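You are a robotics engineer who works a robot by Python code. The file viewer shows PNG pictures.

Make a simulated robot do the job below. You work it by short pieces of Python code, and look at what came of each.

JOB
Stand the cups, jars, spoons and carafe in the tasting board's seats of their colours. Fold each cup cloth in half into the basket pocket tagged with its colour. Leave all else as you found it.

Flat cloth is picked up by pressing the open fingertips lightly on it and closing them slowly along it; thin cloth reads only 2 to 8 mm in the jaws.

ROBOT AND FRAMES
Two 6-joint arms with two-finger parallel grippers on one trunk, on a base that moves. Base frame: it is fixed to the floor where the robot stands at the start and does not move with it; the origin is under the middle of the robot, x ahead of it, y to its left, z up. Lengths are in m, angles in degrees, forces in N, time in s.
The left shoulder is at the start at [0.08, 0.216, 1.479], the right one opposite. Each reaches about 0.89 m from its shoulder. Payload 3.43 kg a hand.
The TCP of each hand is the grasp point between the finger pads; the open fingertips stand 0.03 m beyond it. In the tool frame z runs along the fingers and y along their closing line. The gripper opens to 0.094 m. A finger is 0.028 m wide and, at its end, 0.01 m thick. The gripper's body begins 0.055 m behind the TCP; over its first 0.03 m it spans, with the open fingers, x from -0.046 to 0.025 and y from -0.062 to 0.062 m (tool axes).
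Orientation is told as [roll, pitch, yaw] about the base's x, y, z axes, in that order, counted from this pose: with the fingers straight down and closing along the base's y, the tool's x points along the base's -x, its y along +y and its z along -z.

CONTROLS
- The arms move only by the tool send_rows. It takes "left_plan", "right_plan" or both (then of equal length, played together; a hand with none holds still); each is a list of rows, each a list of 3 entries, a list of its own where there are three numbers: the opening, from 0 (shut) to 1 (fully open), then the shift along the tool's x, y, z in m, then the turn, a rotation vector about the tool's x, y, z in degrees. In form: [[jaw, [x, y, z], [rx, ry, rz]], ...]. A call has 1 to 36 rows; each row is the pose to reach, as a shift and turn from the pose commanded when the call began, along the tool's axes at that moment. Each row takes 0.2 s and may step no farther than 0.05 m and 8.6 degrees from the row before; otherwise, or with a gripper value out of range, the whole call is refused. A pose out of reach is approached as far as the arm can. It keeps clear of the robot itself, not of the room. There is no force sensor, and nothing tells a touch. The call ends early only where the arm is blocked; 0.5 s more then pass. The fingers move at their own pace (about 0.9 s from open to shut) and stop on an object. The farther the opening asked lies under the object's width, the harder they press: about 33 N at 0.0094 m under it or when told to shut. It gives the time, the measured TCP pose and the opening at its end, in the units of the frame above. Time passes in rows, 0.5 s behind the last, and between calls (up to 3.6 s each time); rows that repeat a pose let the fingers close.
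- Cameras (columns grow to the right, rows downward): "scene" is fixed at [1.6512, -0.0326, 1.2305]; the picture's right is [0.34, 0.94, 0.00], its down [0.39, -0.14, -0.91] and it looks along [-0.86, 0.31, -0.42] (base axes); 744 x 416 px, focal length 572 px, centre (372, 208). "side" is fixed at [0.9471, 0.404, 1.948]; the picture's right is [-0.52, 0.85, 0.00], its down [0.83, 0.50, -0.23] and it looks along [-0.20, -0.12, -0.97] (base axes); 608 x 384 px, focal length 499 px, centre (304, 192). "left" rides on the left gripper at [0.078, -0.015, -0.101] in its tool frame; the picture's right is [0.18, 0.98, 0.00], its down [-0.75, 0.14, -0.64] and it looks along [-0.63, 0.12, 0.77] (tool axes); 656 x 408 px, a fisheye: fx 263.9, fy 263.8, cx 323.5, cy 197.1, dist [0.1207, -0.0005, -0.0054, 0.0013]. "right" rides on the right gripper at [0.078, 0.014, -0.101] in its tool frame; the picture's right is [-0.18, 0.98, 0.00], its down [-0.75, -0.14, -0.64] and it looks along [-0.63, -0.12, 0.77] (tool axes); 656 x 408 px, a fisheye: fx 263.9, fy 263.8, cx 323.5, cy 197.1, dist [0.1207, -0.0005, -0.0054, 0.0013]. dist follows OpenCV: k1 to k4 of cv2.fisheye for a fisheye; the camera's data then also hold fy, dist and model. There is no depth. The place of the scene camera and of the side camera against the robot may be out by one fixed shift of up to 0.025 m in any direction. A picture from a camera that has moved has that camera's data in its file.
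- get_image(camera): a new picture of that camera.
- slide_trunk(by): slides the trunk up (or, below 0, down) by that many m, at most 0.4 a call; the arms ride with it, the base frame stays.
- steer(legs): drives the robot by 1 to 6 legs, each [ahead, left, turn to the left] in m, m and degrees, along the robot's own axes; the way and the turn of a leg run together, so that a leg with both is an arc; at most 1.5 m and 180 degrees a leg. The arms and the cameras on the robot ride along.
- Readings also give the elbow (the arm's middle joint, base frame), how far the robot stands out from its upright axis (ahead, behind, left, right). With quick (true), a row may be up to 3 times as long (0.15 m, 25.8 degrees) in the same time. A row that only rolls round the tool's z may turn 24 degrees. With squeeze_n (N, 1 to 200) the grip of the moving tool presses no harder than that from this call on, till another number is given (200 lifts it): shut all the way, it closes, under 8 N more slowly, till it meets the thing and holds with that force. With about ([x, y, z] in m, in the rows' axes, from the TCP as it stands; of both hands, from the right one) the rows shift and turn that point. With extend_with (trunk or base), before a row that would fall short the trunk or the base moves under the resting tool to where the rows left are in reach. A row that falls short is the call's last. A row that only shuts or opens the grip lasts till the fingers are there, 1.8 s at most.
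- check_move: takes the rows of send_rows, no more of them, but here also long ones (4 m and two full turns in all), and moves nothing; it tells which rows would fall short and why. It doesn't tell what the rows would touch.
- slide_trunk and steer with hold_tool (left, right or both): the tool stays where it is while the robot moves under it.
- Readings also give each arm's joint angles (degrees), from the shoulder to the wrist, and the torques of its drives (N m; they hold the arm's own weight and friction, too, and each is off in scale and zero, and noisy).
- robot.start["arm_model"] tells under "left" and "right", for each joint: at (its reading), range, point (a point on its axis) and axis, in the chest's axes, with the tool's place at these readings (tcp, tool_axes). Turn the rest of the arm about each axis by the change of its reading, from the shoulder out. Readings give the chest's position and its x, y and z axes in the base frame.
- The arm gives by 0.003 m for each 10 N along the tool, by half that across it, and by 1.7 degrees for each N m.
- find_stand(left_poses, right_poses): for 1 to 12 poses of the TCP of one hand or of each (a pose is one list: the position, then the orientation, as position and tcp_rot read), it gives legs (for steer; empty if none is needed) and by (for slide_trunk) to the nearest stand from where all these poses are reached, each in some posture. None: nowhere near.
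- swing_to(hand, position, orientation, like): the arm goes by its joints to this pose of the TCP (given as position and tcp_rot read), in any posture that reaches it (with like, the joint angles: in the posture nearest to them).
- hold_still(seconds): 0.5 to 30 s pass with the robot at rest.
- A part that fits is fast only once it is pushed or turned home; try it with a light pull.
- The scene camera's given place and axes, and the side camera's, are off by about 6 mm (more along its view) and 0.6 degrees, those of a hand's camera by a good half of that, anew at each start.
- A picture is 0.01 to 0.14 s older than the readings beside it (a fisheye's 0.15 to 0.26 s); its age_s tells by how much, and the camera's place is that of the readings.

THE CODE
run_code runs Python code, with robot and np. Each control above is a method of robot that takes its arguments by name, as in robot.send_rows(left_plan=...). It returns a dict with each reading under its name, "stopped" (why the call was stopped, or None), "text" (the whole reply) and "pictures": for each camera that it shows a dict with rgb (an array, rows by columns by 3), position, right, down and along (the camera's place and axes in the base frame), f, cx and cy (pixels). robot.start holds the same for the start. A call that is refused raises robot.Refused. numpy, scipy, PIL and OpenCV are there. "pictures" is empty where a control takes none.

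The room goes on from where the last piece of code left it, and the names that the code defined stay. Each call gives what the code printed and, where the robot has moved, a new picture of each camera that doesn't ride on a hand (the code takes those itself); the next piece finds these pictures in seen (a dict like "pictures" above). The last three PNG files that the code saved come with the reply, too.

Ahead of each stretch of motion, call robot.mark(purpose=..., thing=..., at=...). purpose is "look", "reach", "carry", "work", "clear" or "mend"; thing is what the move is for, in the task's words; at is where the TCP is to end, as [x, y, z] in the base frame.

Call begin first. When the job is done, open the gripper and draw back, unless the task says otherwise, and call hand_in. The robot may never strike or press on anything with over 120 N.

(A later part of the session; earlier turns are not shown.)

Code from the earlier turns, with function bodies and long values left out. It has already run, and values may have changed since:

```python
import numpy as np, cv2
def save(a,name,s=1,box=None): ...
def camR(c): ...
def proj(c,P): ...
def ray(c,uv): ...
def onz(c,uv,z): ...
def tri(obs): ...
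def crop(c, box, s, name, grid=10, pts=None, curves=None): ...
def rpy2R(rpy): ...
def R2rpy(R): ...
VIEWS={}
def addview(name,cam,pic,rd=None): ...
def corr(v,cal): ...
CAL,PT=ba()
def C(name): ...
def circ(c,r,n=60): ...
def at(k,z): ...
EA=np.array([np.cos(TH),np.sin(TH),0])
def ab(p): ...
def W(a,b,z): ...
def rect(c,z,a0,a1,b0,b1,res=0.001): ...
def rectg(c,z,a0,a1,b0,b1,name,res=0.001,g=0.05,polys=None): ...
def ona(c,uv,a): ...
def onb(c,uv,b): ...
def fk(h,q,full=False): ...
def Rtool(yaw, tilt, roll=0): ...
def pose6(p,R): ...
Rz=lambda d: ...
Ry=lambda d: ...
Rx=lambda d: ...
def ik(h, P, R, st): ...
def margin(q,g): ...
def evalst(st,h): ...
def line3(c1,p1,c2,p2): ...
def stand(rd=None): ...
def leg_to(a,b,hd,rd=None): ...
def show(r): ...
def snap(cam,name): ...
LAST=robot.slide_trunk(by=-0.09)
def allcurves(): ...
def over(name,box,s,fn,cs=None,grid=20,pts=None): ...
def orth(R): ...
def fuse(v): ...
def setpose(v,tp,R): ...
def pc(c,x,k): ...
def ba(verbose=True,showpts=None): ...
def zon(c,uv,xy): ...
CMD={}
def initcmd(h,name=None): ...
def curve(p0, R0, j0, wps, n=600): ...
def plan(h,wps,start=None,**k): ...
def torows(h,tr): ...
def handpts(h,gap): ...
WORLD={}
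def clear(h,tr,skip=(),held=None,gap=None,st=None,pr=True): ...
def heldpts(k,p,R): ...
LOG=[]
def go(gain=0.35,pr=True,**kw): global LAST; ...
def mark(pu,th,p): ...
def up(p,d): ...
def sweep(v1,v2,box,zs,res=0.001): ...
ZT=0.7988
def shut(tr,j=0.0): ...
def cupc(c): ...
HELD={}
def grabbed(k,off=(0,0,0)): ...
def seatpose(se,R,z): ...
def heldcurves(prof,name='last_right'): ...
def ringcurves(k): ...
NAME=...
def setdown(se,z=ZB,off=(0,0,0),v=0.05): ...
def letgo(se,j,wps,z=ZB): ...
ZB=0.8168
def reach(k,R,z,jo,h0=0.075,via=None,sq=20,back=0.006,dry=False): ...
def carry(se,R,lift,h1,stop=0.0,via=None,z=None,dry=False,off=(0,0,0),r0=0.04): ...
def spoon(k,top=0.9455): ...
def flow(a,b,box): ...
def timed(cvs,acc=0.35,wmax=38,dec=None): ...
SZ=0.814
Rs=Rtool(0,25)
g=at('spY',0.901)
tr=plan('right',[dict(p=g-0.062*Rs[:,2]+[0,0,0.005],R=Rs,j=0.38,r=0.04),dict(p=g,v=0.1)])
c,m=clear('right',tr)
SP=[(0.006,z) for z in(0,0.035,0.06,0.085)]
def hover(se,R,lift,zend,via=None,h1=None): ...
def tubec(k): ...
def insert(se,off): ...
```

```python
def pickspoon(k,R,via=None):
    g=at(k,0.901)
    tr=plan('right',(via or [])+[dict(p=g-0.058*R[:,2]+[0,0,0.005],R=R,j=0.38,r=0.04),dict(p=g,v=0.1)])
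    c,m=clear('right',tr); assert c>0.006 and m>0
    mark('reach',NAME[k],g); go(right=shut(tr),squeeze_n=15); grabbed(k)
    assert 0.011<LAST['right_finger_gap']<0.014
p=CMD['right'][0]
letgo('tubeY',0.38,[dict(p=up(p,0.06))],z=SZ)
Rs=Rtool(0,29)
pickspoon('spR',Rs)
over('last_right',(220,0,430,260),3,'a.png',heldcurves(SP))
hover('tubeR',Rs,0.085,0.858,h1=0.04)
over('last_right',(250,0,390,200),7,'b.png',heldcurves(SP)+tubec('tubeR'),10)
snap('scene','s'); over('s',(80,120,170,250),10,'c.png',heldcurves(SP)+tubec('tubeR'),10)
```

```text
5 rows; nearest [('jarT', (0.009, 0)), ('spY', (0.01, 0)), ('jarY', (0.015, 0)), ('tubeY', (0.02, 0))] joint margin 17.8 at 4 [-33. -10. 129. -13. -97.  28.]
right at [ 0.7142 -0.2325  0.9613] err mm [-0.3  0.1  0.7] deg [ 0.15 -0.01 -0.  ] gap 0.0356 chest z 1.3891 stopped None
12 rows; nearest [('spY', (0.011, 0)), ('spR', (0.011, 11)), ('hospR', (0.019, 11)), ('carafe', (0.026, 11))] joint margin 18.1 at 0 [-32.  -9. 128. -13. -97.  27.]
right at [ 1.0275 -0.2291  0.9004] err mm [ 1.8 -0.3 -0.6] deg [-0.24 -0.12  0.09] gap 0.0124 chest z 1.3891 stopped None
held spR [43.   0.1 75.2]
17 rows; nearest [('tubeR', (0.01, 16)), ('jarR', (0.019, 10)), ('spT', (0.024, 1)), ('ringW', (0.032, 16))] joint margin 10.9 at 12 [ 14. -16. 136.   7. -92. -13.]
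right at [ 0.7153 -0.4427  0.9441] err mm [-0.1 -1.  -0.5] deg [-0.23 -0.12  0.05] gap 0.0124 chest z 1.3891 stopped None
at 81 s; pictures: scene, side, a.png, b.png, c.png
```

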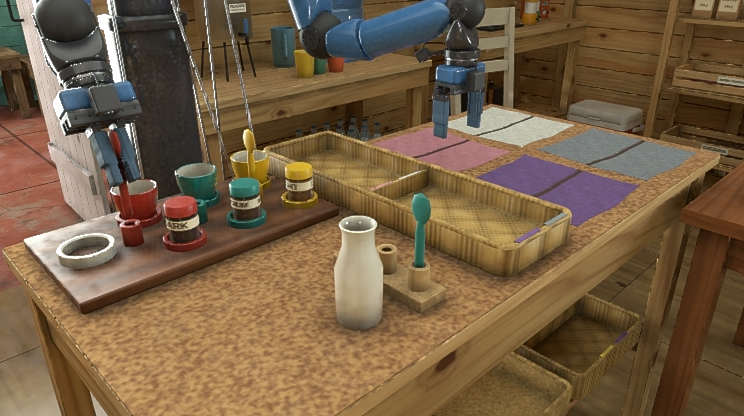

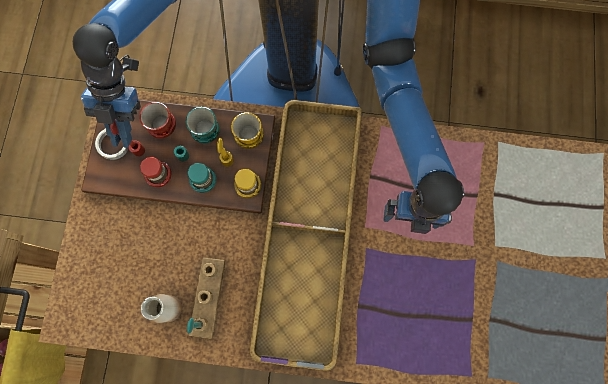

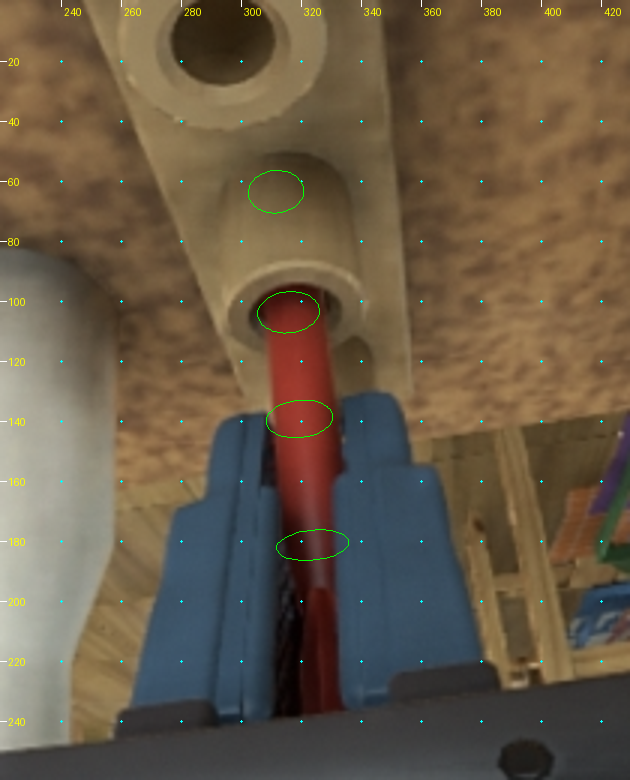

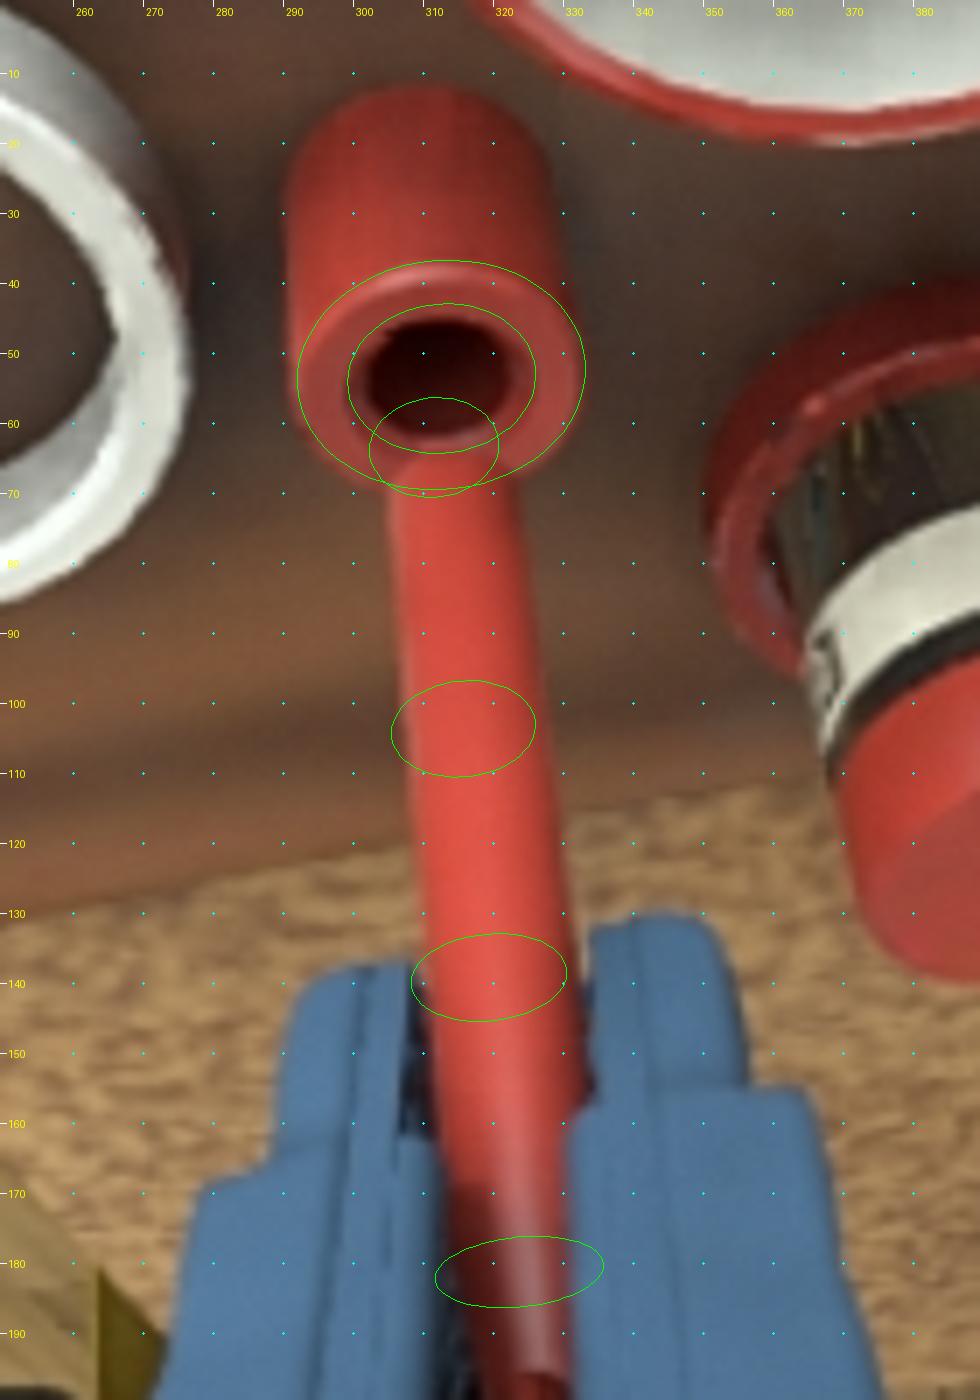

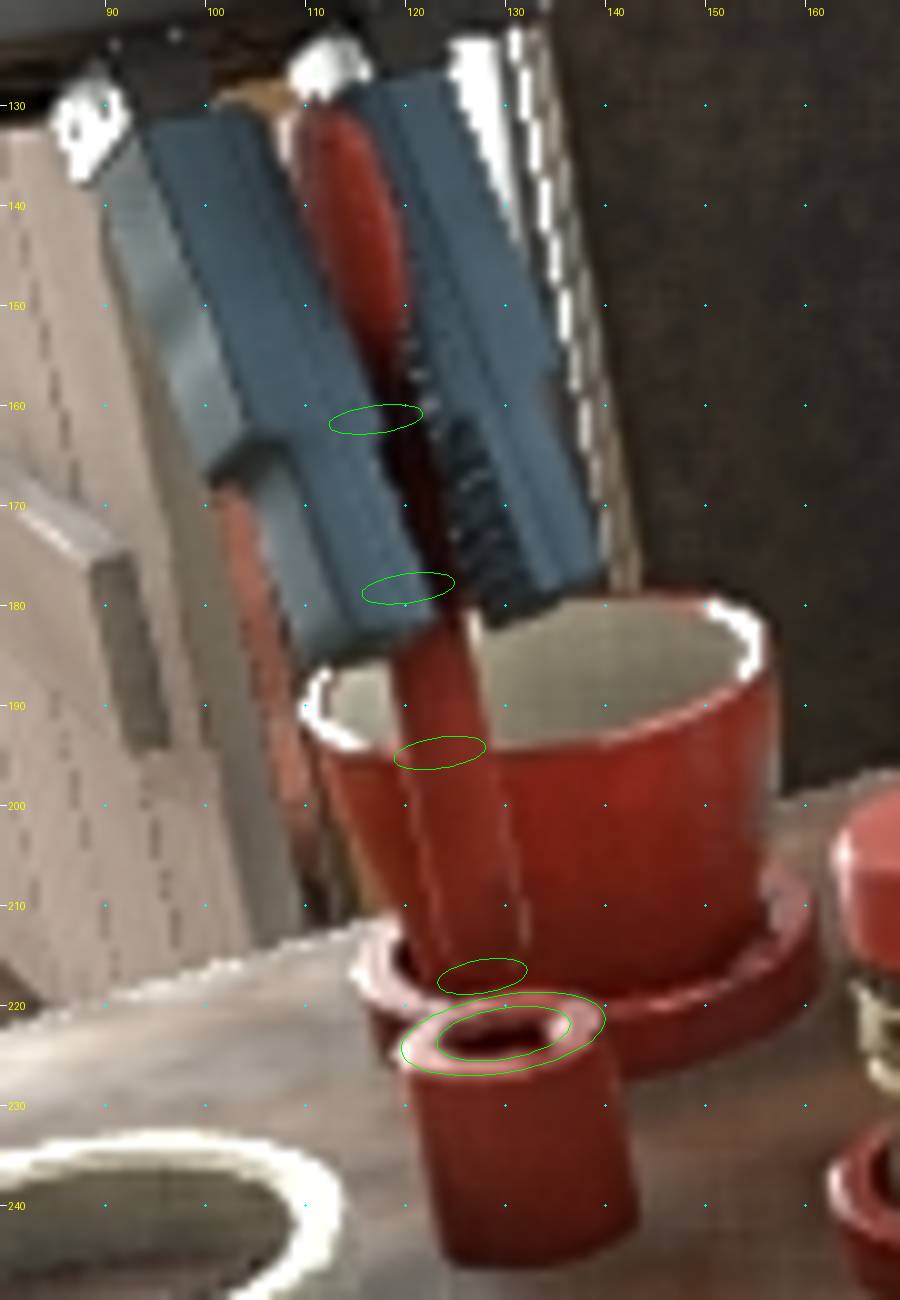

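```python
insert('tubeR',(-0.0002,-0.0011)); print(LAST['right_joint torques'])
over('last_right',(250,0,390,200),5,'a.png',heldcurves(SP)+tubec('tubeR'),10)
```

```text
6 rows; nearest [('jarR', (0.024, 5)), ('cupR', (0.035, 5)), ('ringW', (0.037, 5)), ('ringRs', (0.05, 5))] joint margin 16.3 at 0 [ 16. -19. 131.   8. -83. -16.]
right at [ 0.7147 -0.4424  0.899 ] err mm [-0.5  0.3 -1.1] deg [-0.2  -0.13  0.06] gap 0.0124 chest z 1.3891 stopped None
[0.05, 3.72, 0.12, 6.65, 0.67, 0.62, -0.07]
at 83 s; pictures: scene, side, a.png
```

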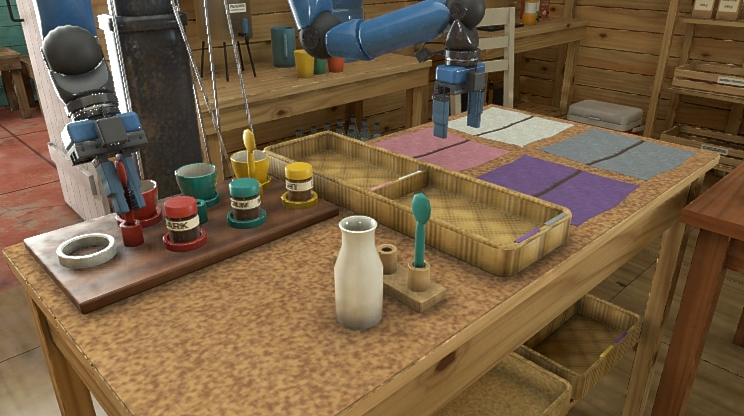

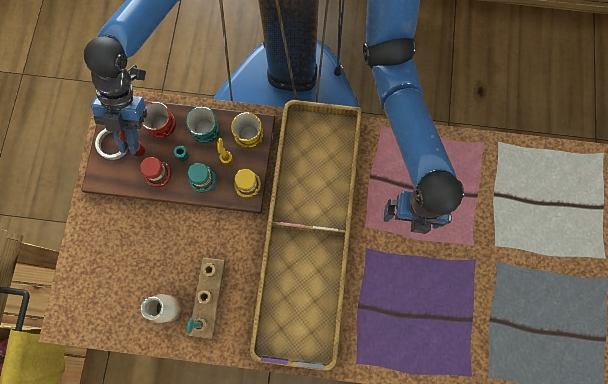

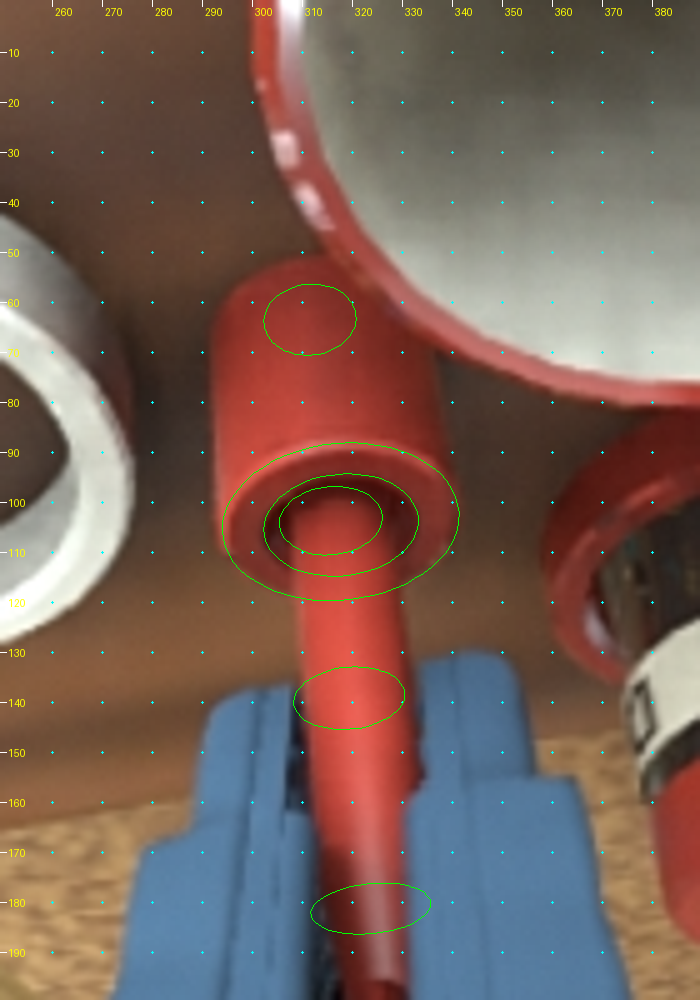

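```python
p=CMD['right'][0]
letgo('tubeR',0.38,[dict(p=up(p,0.045),r=0.03),dict(p=up(p,0.075)+0.03*EA)],z=SZ)
Rs=Rtool(0,31)
pickspoon('spT',Rs,via=[dict(p=W(0.96,-0.25,0.98),R=Rs,r=0.1)])
over('last_right',(220,0,430,260),3,'a.png',heldcurves(SP))
hover('tubeT',Rs,0.085,0.858,h1=0.04)
over('last_right',(250,0,390,200),7,'b.png',heldcurves(SP)+tubec('tubeT'),10)
snap('scene','s'); over('s',(150,100,240,230),10,'c.png',heldcurves(SP)+tubec('tubeT'),10)
```

```text
6 rows; nearest [('spR', (0.01, 2)), ('jarR', (0.014, 0)), ('tubeR', (0.019, 0)), ('cupR', (0.033, 0))] joint margin 14.6 at 4 [ 15. -13. 132.   7. -91. -13.]
right at [ 0.7453 -0.4426  0.9739] err mm [ 0.1  0.1 -1.2] deg [-0.26 -0.1   0.08] gap 0.0357 chest z 1.3891 stopped None
15 rows; nearest [('spT', (0.01, 11)), ('carafe', (0.013, 14)), ('hospT', (0.02, 14)), ('spR', (0.03, 0))] joint margin 8.5 at 14 [-15.  46.  34.  -9. -51.  18.]
right at [ 1.0832 -0.231   0.9031] err mm [-0.8 -1.2  2.1] deg [0.02 0.3  0.09] gap 0.0128 chest z 1.3891 stopped None
held spT [45.  -0.1 76.2]
17 rows; nearest [('tubeT', (0.01, 16)), ('carafe', (0.023, 0)), ('jarT', (0.023, 10)), ('jarR', (0.038, 11))] joint margin 9.8 at 12 [-12. -18. 137.  -6. -89.  10.]
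right at [ 0.7128 -0.3376  0.9448] err mm [-0.6 -0.5 -1.7] deg [ 0.25  0.07 -0.25] gap 0.0127 chest z 1.3891 stopped None
at 94 s; pictures: scene, side, a.png, b.png, c.png
```

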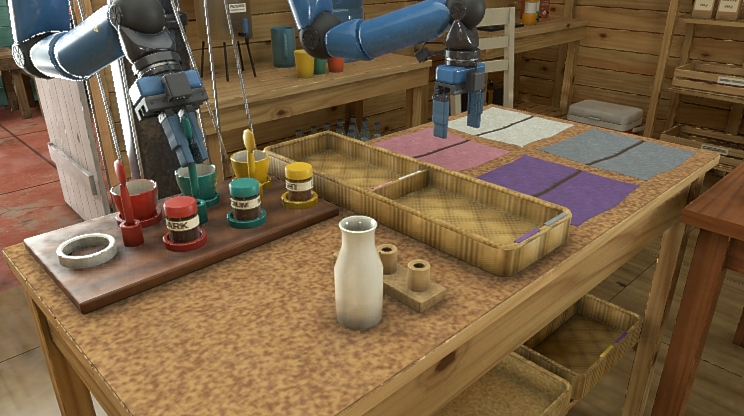

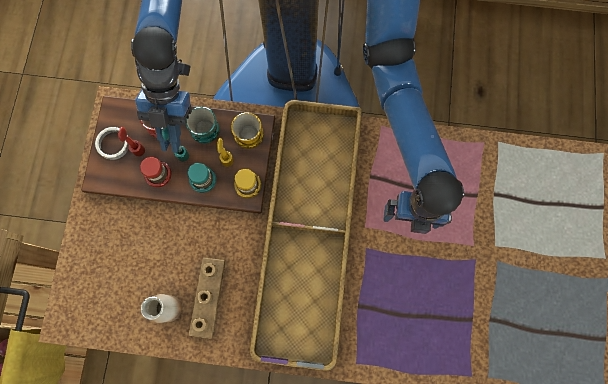

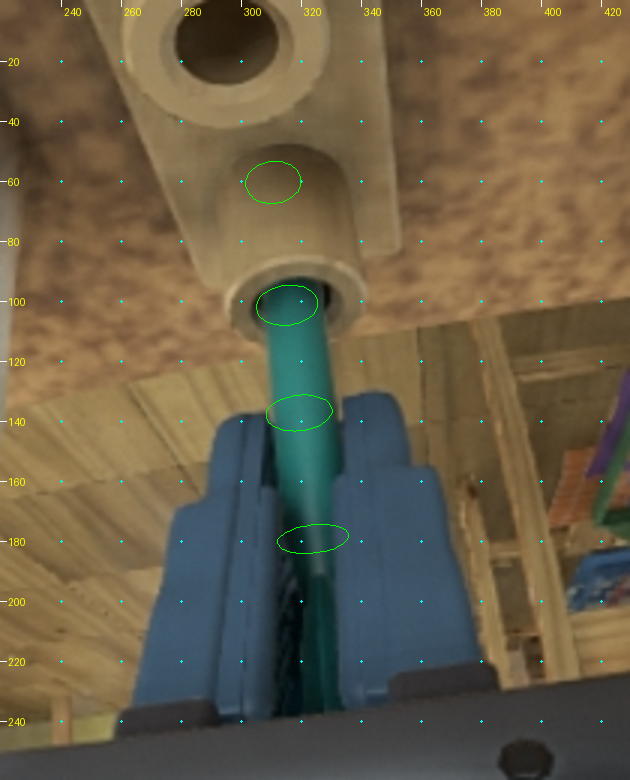

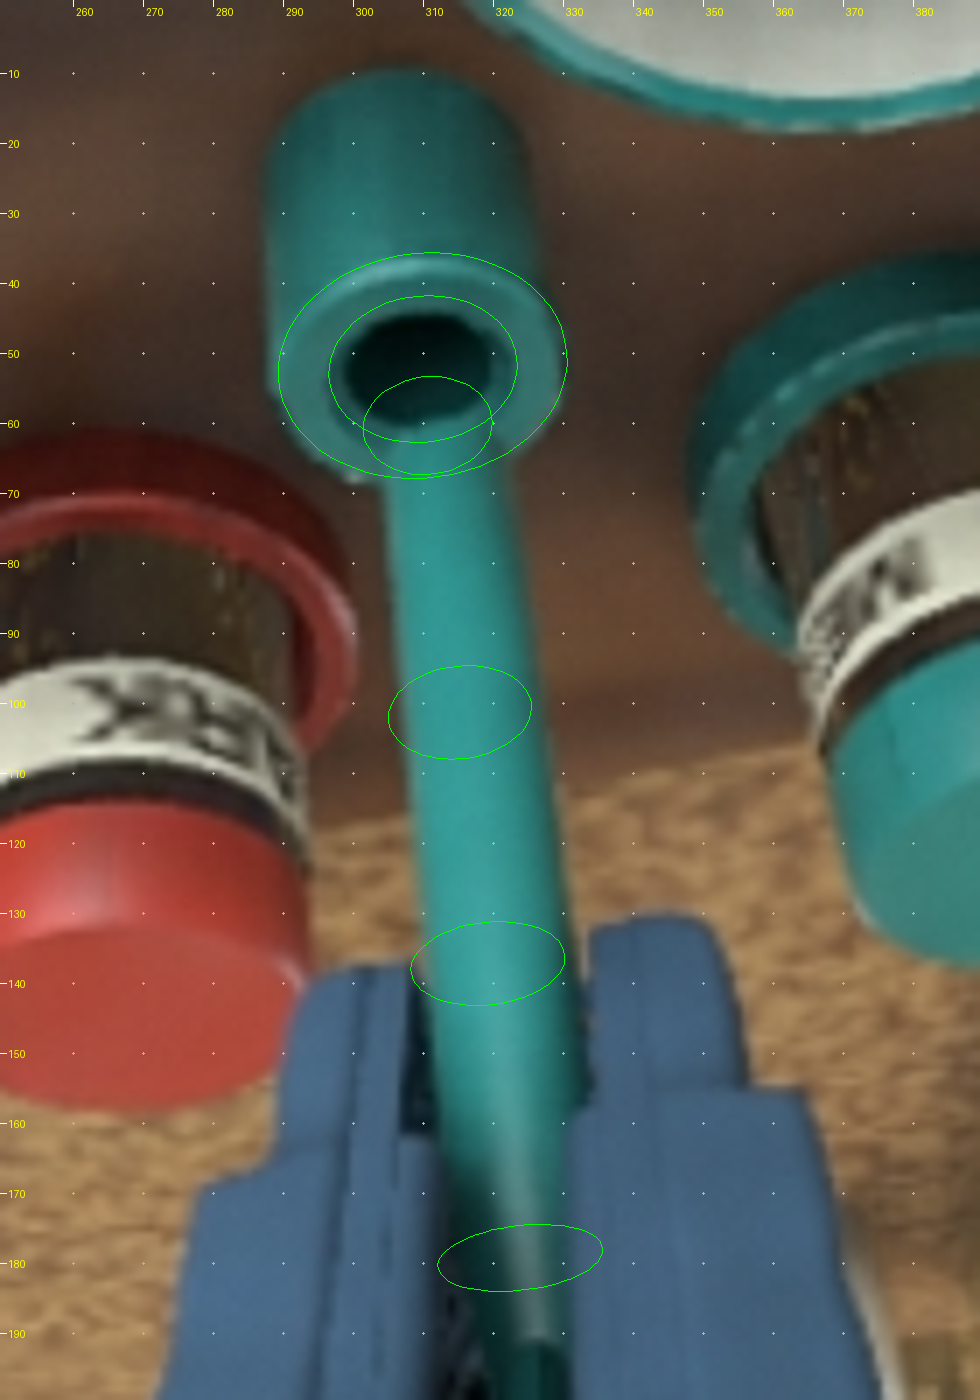

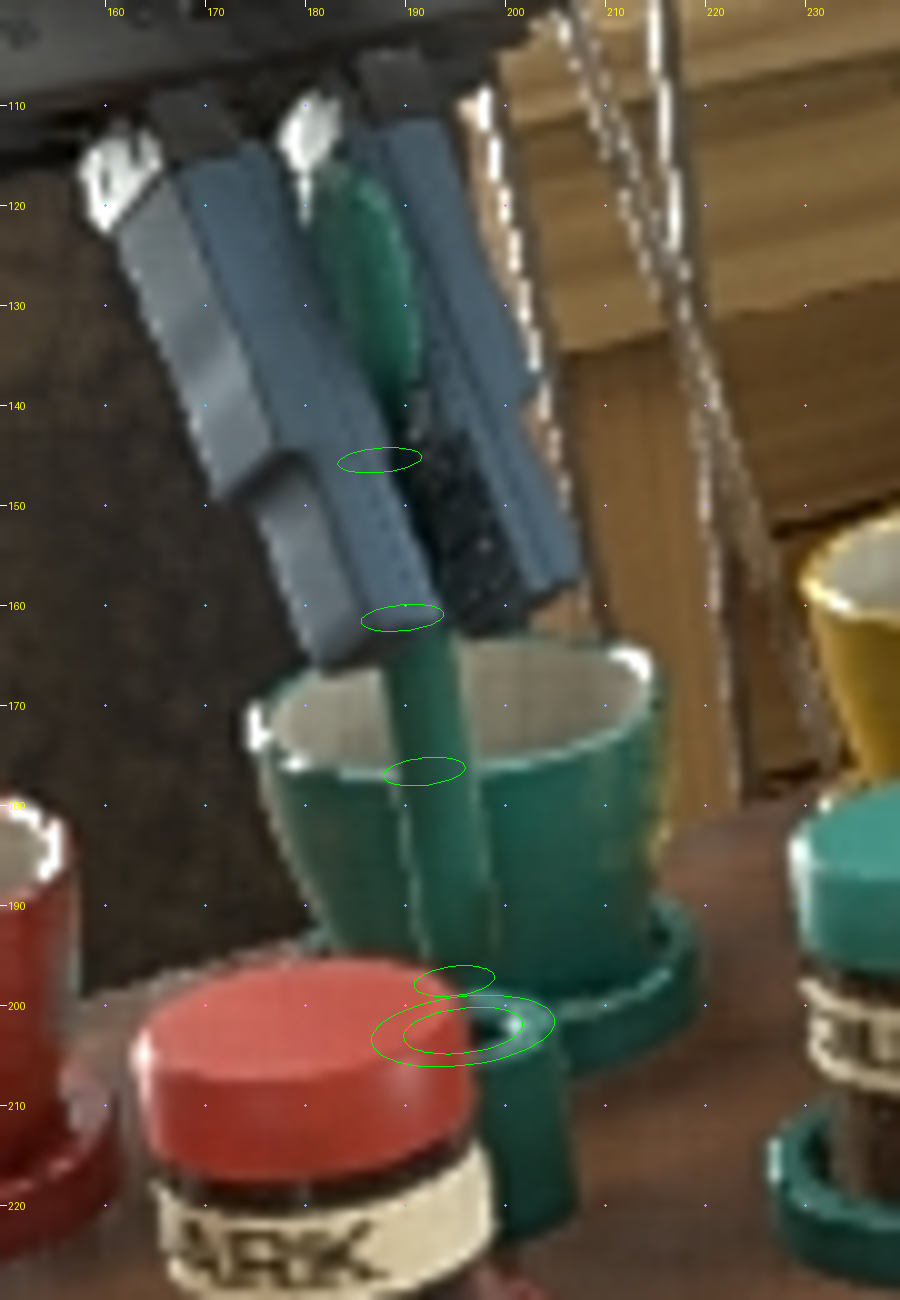

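```python
insert('tubeT',(0.0005,-0.0015)); print(LAST['right_joint torques'])
over('last_right',(250,0,390,200),5,'a.png',heldcurves(SP)+tubec('tubeT'),10)
snap('side','sd'); snap('scene','s')
cs=[circ(PT['carafe'],0.0225),circ(at('carafe',0.91),0.019),circ(at('carafe',0.90),0.02),circ(at('carafe',0.872),0.0285),circ(at('carafe',ZT+0.004),0.028)]
over('s',(310,200,410,340),8,'b.png',cs,10); over('sd',(130,280,195,335),14,'c.png',cs[:1],10)
```

```text
6 rows; nearest [('jarR', (0.016, 5)), ('jarT', (0.025, 5)), ('cupT', (0.035, 5)), ('spR', (0.038, 5))] joint margin 14.9 at 0 [-11. -22. 132.  -5. -80.  10.]
right at [ 0.7142 -0.3381  0.903 ] err mm [0.4 0.6 1. ] deg [ 0.24  0.04 -0.17] gap 0.0127 chest z 1.3892 stopped None
[0.22, 1.47, -0.03, 6.79, 0.44, 0.33, -0.06]
at 95 s; pictures: scene, side, a.png, b.png, c.png
```

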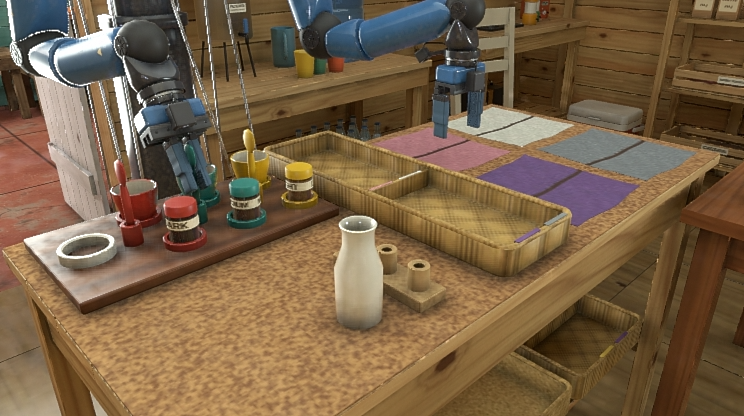

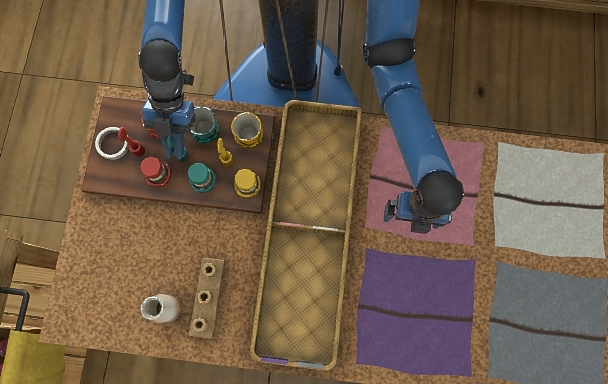

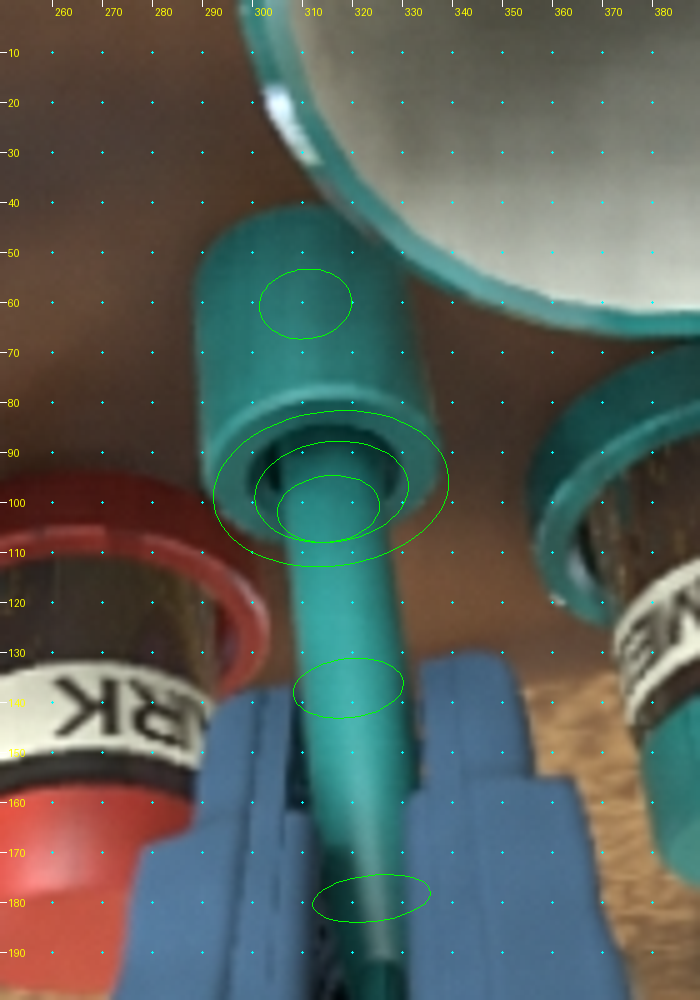

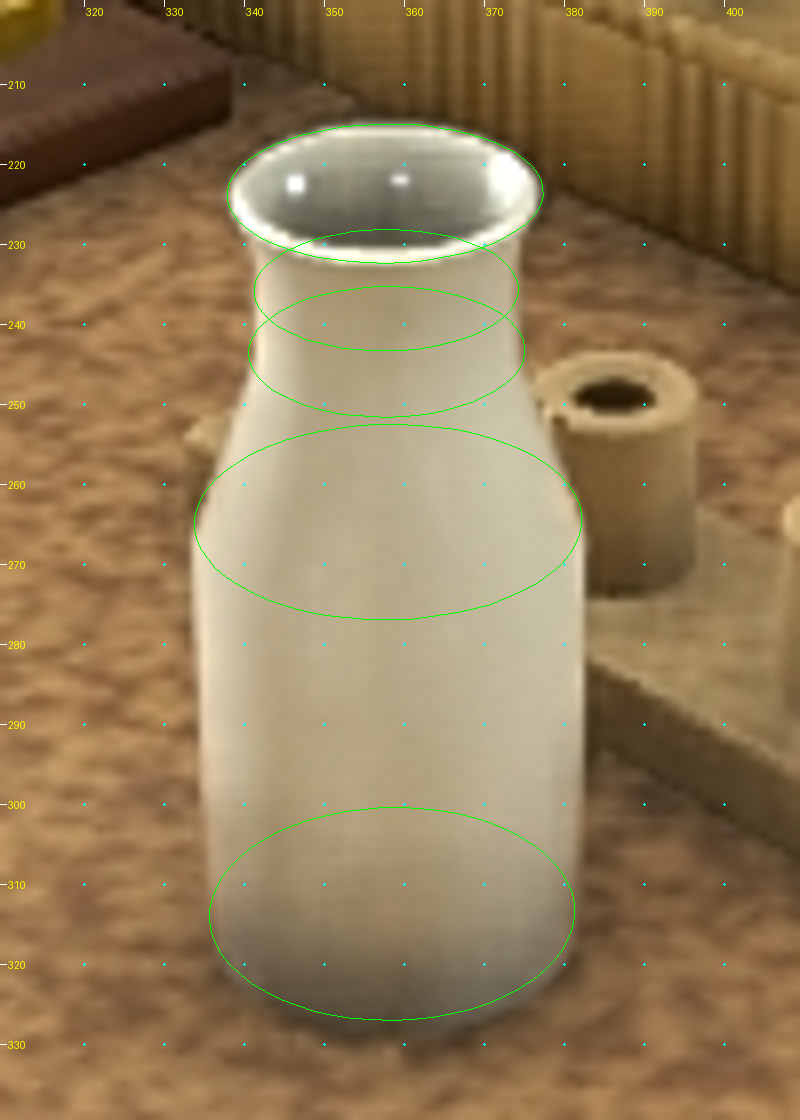

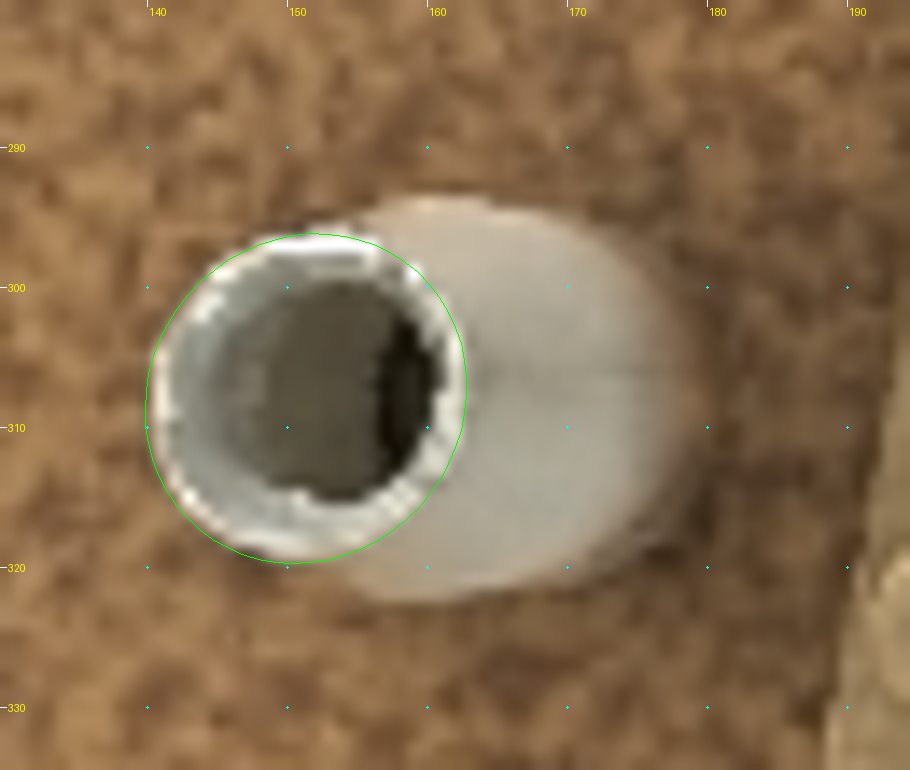

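```python
p=CMD['right'][0]
letgo('tubeT',0.38,[dict(p=up(p,0.045),r=0.03),dict(p=up(p,0.065)+0.03*EA)],z=SZ)
WORLD['carafe']=(at('carafe',ZT),[(0.029,0,0.075),(0.025,0.075,0.09),(0.0225,0.09,0.127)])
Rk=Rtool(0,28)
reach('carafe',Rk,0.9215,0.72,h0=0.06,back=0.03,sq=25)
grabbed('carafe')
KP=[(0.028,0.003),(0.029,0.072),(0.0225,0.127)]
over('last_right',(200,0,450,260),4,'a.png',heldcurves(KP))
assert 0.04<LAST['right_finger_gap']<0.05
R2=Rtool(-12,28); p0=CMD['right'][0]; t=seatpose('ringW',R2,ZB+0.02)
tr=plan('right',[dict(p=up(p0,0.055),r=0.04),dict(p=W(0.83,-0.50,0.978),R=R2,r=0.1,v=0.18),dict(p=up(t,0.018),r=0.025,v=0.15),dict(p=t,v=0.08)],acc=0.25,dec=7)
c,m=clear('right',tr,skip=['carafe'],held=HELD['pts'],gap=0.045); assert c>0.004 and m>0
mark('carry','carafe',seatpose('ringW',R2,ZB)); go(right=tr)
over('last_right',(200,0,450,260),5,'b.png',heldcurves(KP)+ringcurves('ringW'))
snap('scene','s'); over('s',(20,110,160,280),8,'c.png',heldcurves(KP)+ringcurves('ringW'),10)
```

```text
6 rows; nearest [('jarR', (0.009, 0)), ('spT', (0.009, 0)), ('jarT', (0.016, 0)), ('tubeT', (0.021, 0))] joint margin 14.1 at 3 [-11. -19. 133.  -5. -83.   9.]
right at [ 0.7419 -0.3373  0.9664] err mm [-1.9  1.4 -0.6] deg [ 0.23  0.08 -0.13] gap 0.0355 chest z 1.3891 stopped None
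12 rows; nearest [('carafe', (0.009, 11)), ('spT', (0.03, 0)), ('hospT', (0.049, 11)), ('jarR', (0.055, 0))] joint margin 15.7 at 0 [-10. -14. 131.  -5. -87.   8.]
right at [ 1.0618 -0.3087  0.9211] err mm [ 0.8  2.  -0.4] deg [ 0.04 -0.15  0.31] gap 0.0437 chest z 1.3891 stopped None
held carafe [ 58.1   0.  107.8]
18 rows; nearest [('ringW', (0.006, 17)), ('spR', (0.017, 16)), ('tubeR', (0.021, 14)), ('hospT', (0.042, 0))] joint margin 13.2 at 14 [ 25. -14. 134.   7. -93. -12.]
right at [ 0.7077 -0.5036  0.9597] err mm [0.2 0.1 0.5] deg [-0.23 -0.2  -0.04] gap 0.0436 chest z 1.3891 stopped None
at 105 s; pictures: scene, side, a.png, b.png, c.png
```

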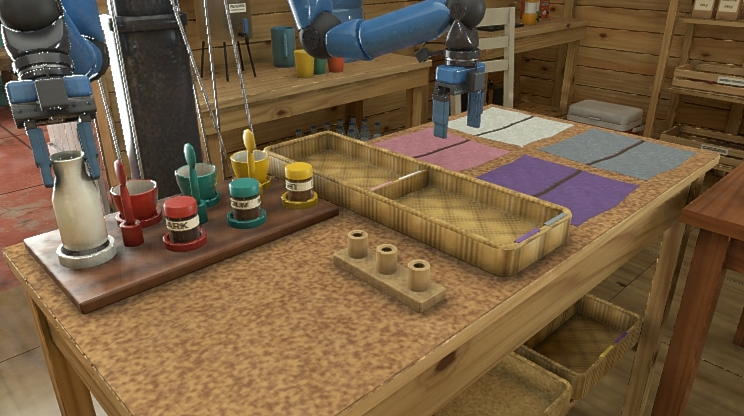

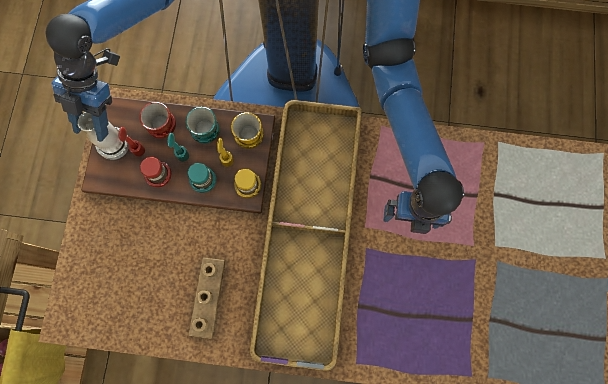

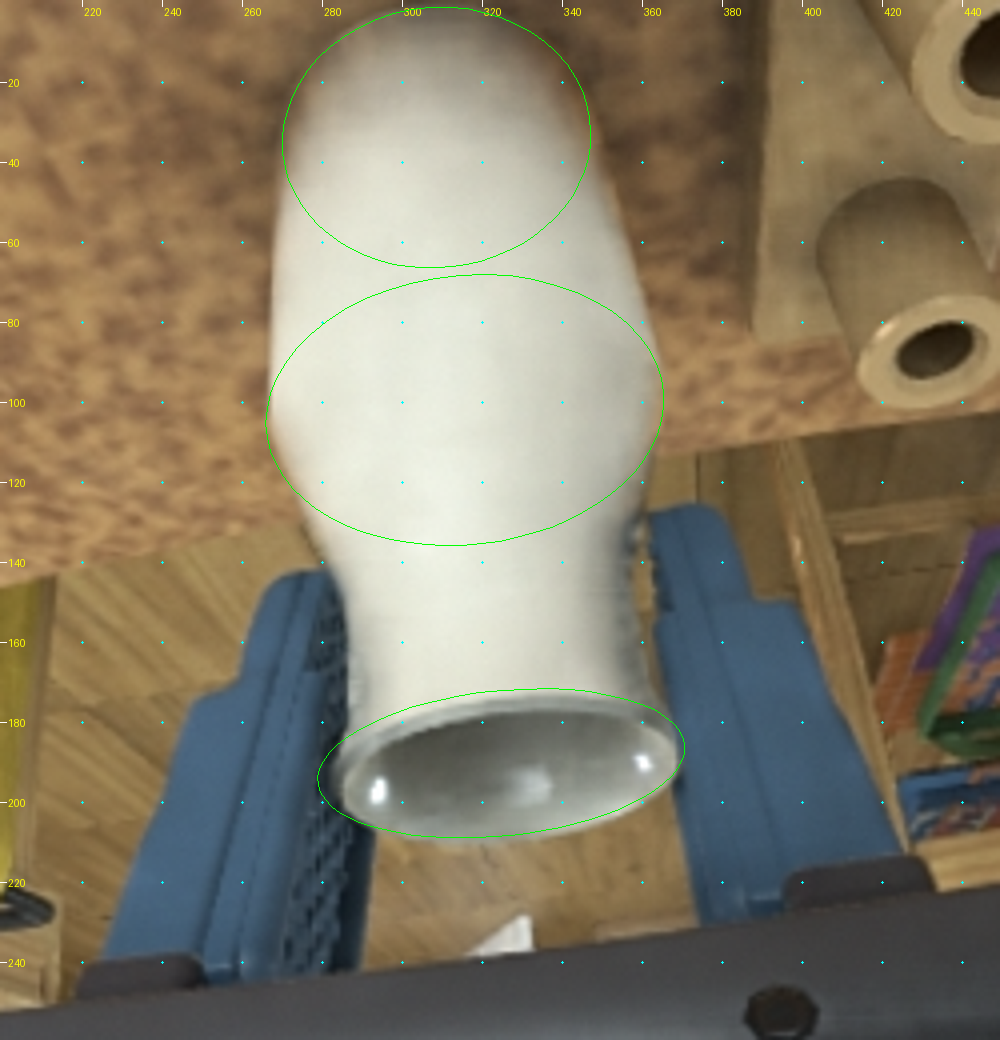

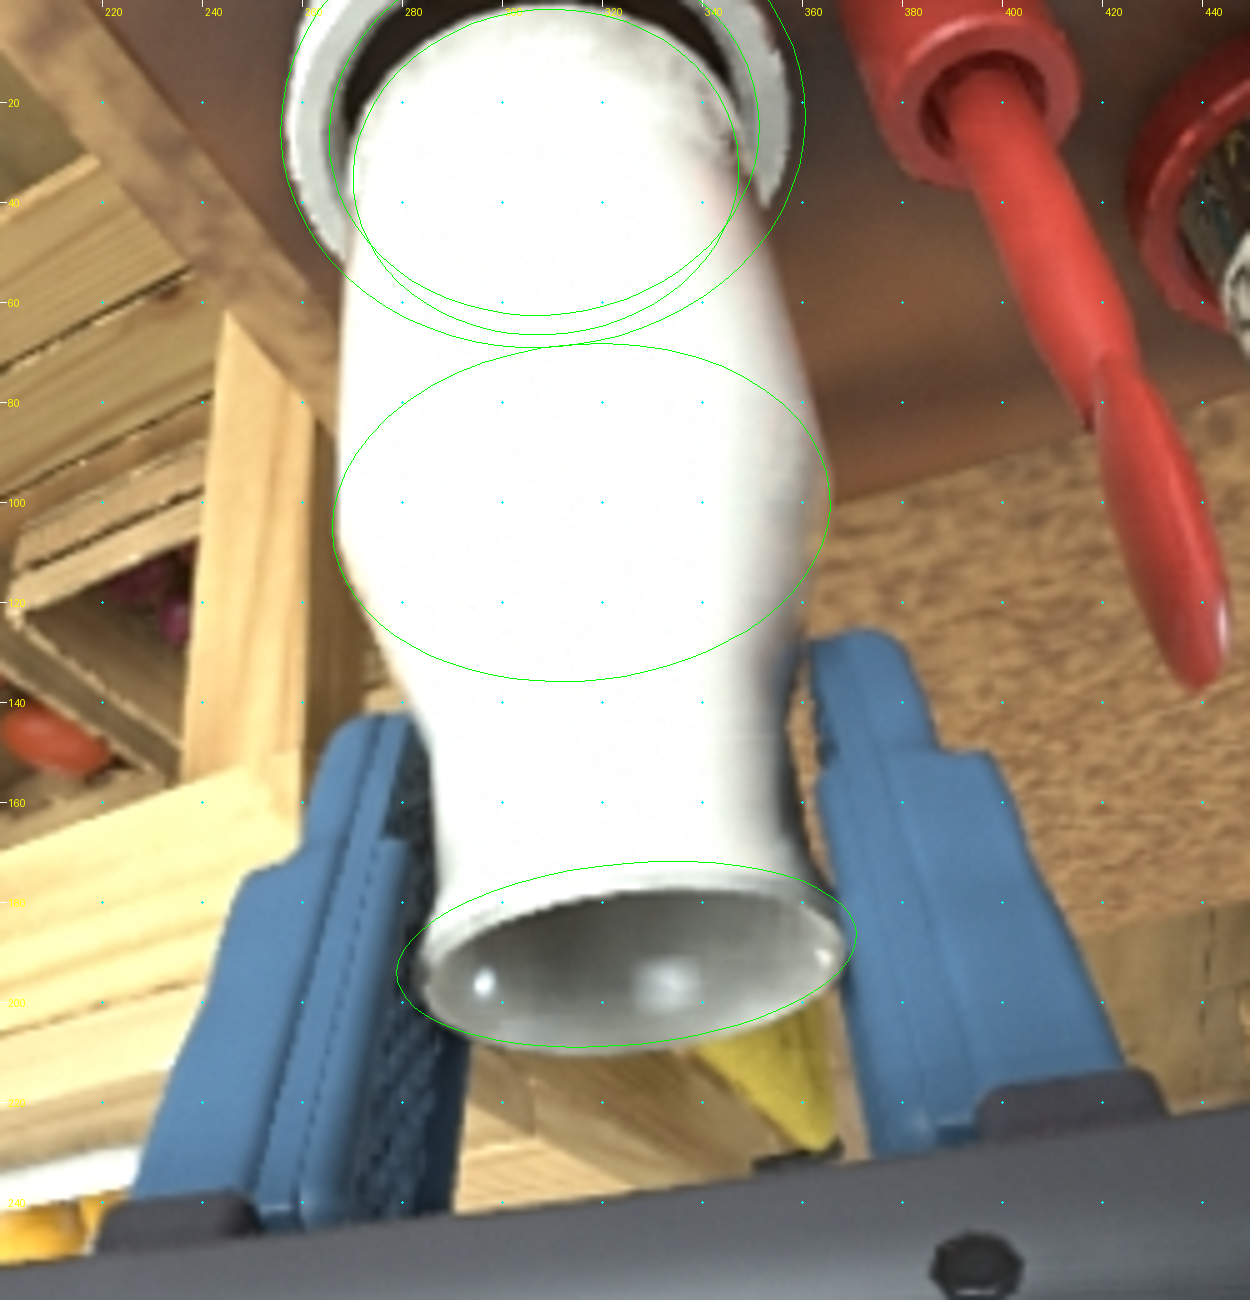

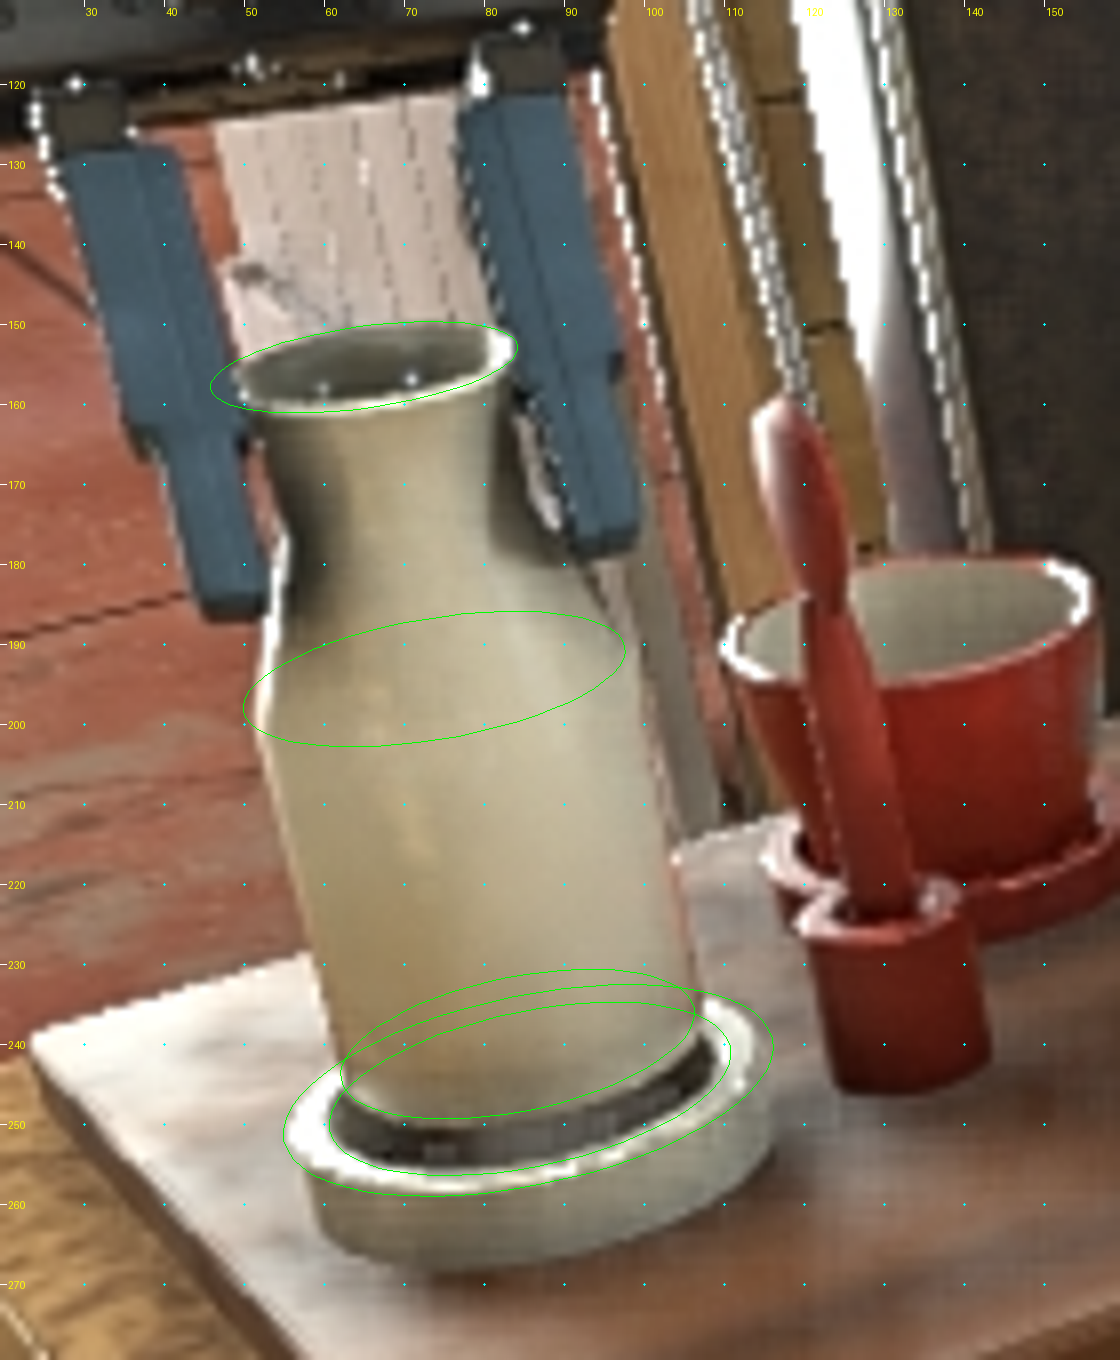

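```python
setdown('ringW',off=W(0,-0.0005,0))
over('last_right',(200,0,450,260),3,'a.png',heldcurves(KP)+ringcurves('ringW'))
assert LOG[-1][2][2]<0.004
p=CMD['right'][0]
letgo('ringW',0.66,[dict(p=up(p,0.045),r=0.02),dict(p=up(p,0.062)+0.03*EA)])
snap('scene','s'); crop(VIEWS['s'],(20,100,350,320),5,'b.png',0)
snap('side','sd'); crop(VIEWS['sd'],(70,80,290,220),7,'c.png',0)
```

```text
right at [ 0.7057 -0.5038  0.939 ] err mm [-1.7  0.1  2.5] deg [-0.05 -0.13 -0.1 ] gap 0.0436 chest z 1.3894 stopped None
6 rows; nearest [('carafe', (0.006, 0)), ('spR', (0.009, 0)), ('tubeR', (0.057, 0)), ('cupR', (0.07, 0))] joint margin 12.1 at 3 [ 25. -12. 135.   6. -96. -12.]
right at [ 0.7369 -0.5045  0.9986] err mm [ 0.1 -0.6 -0.8] deg [-0.08  0.02 -0.06] gap 0.0616 chest z 1.39 stopped None
at 108 s; pictures: scene, side, a.png, b.png, c.png
```

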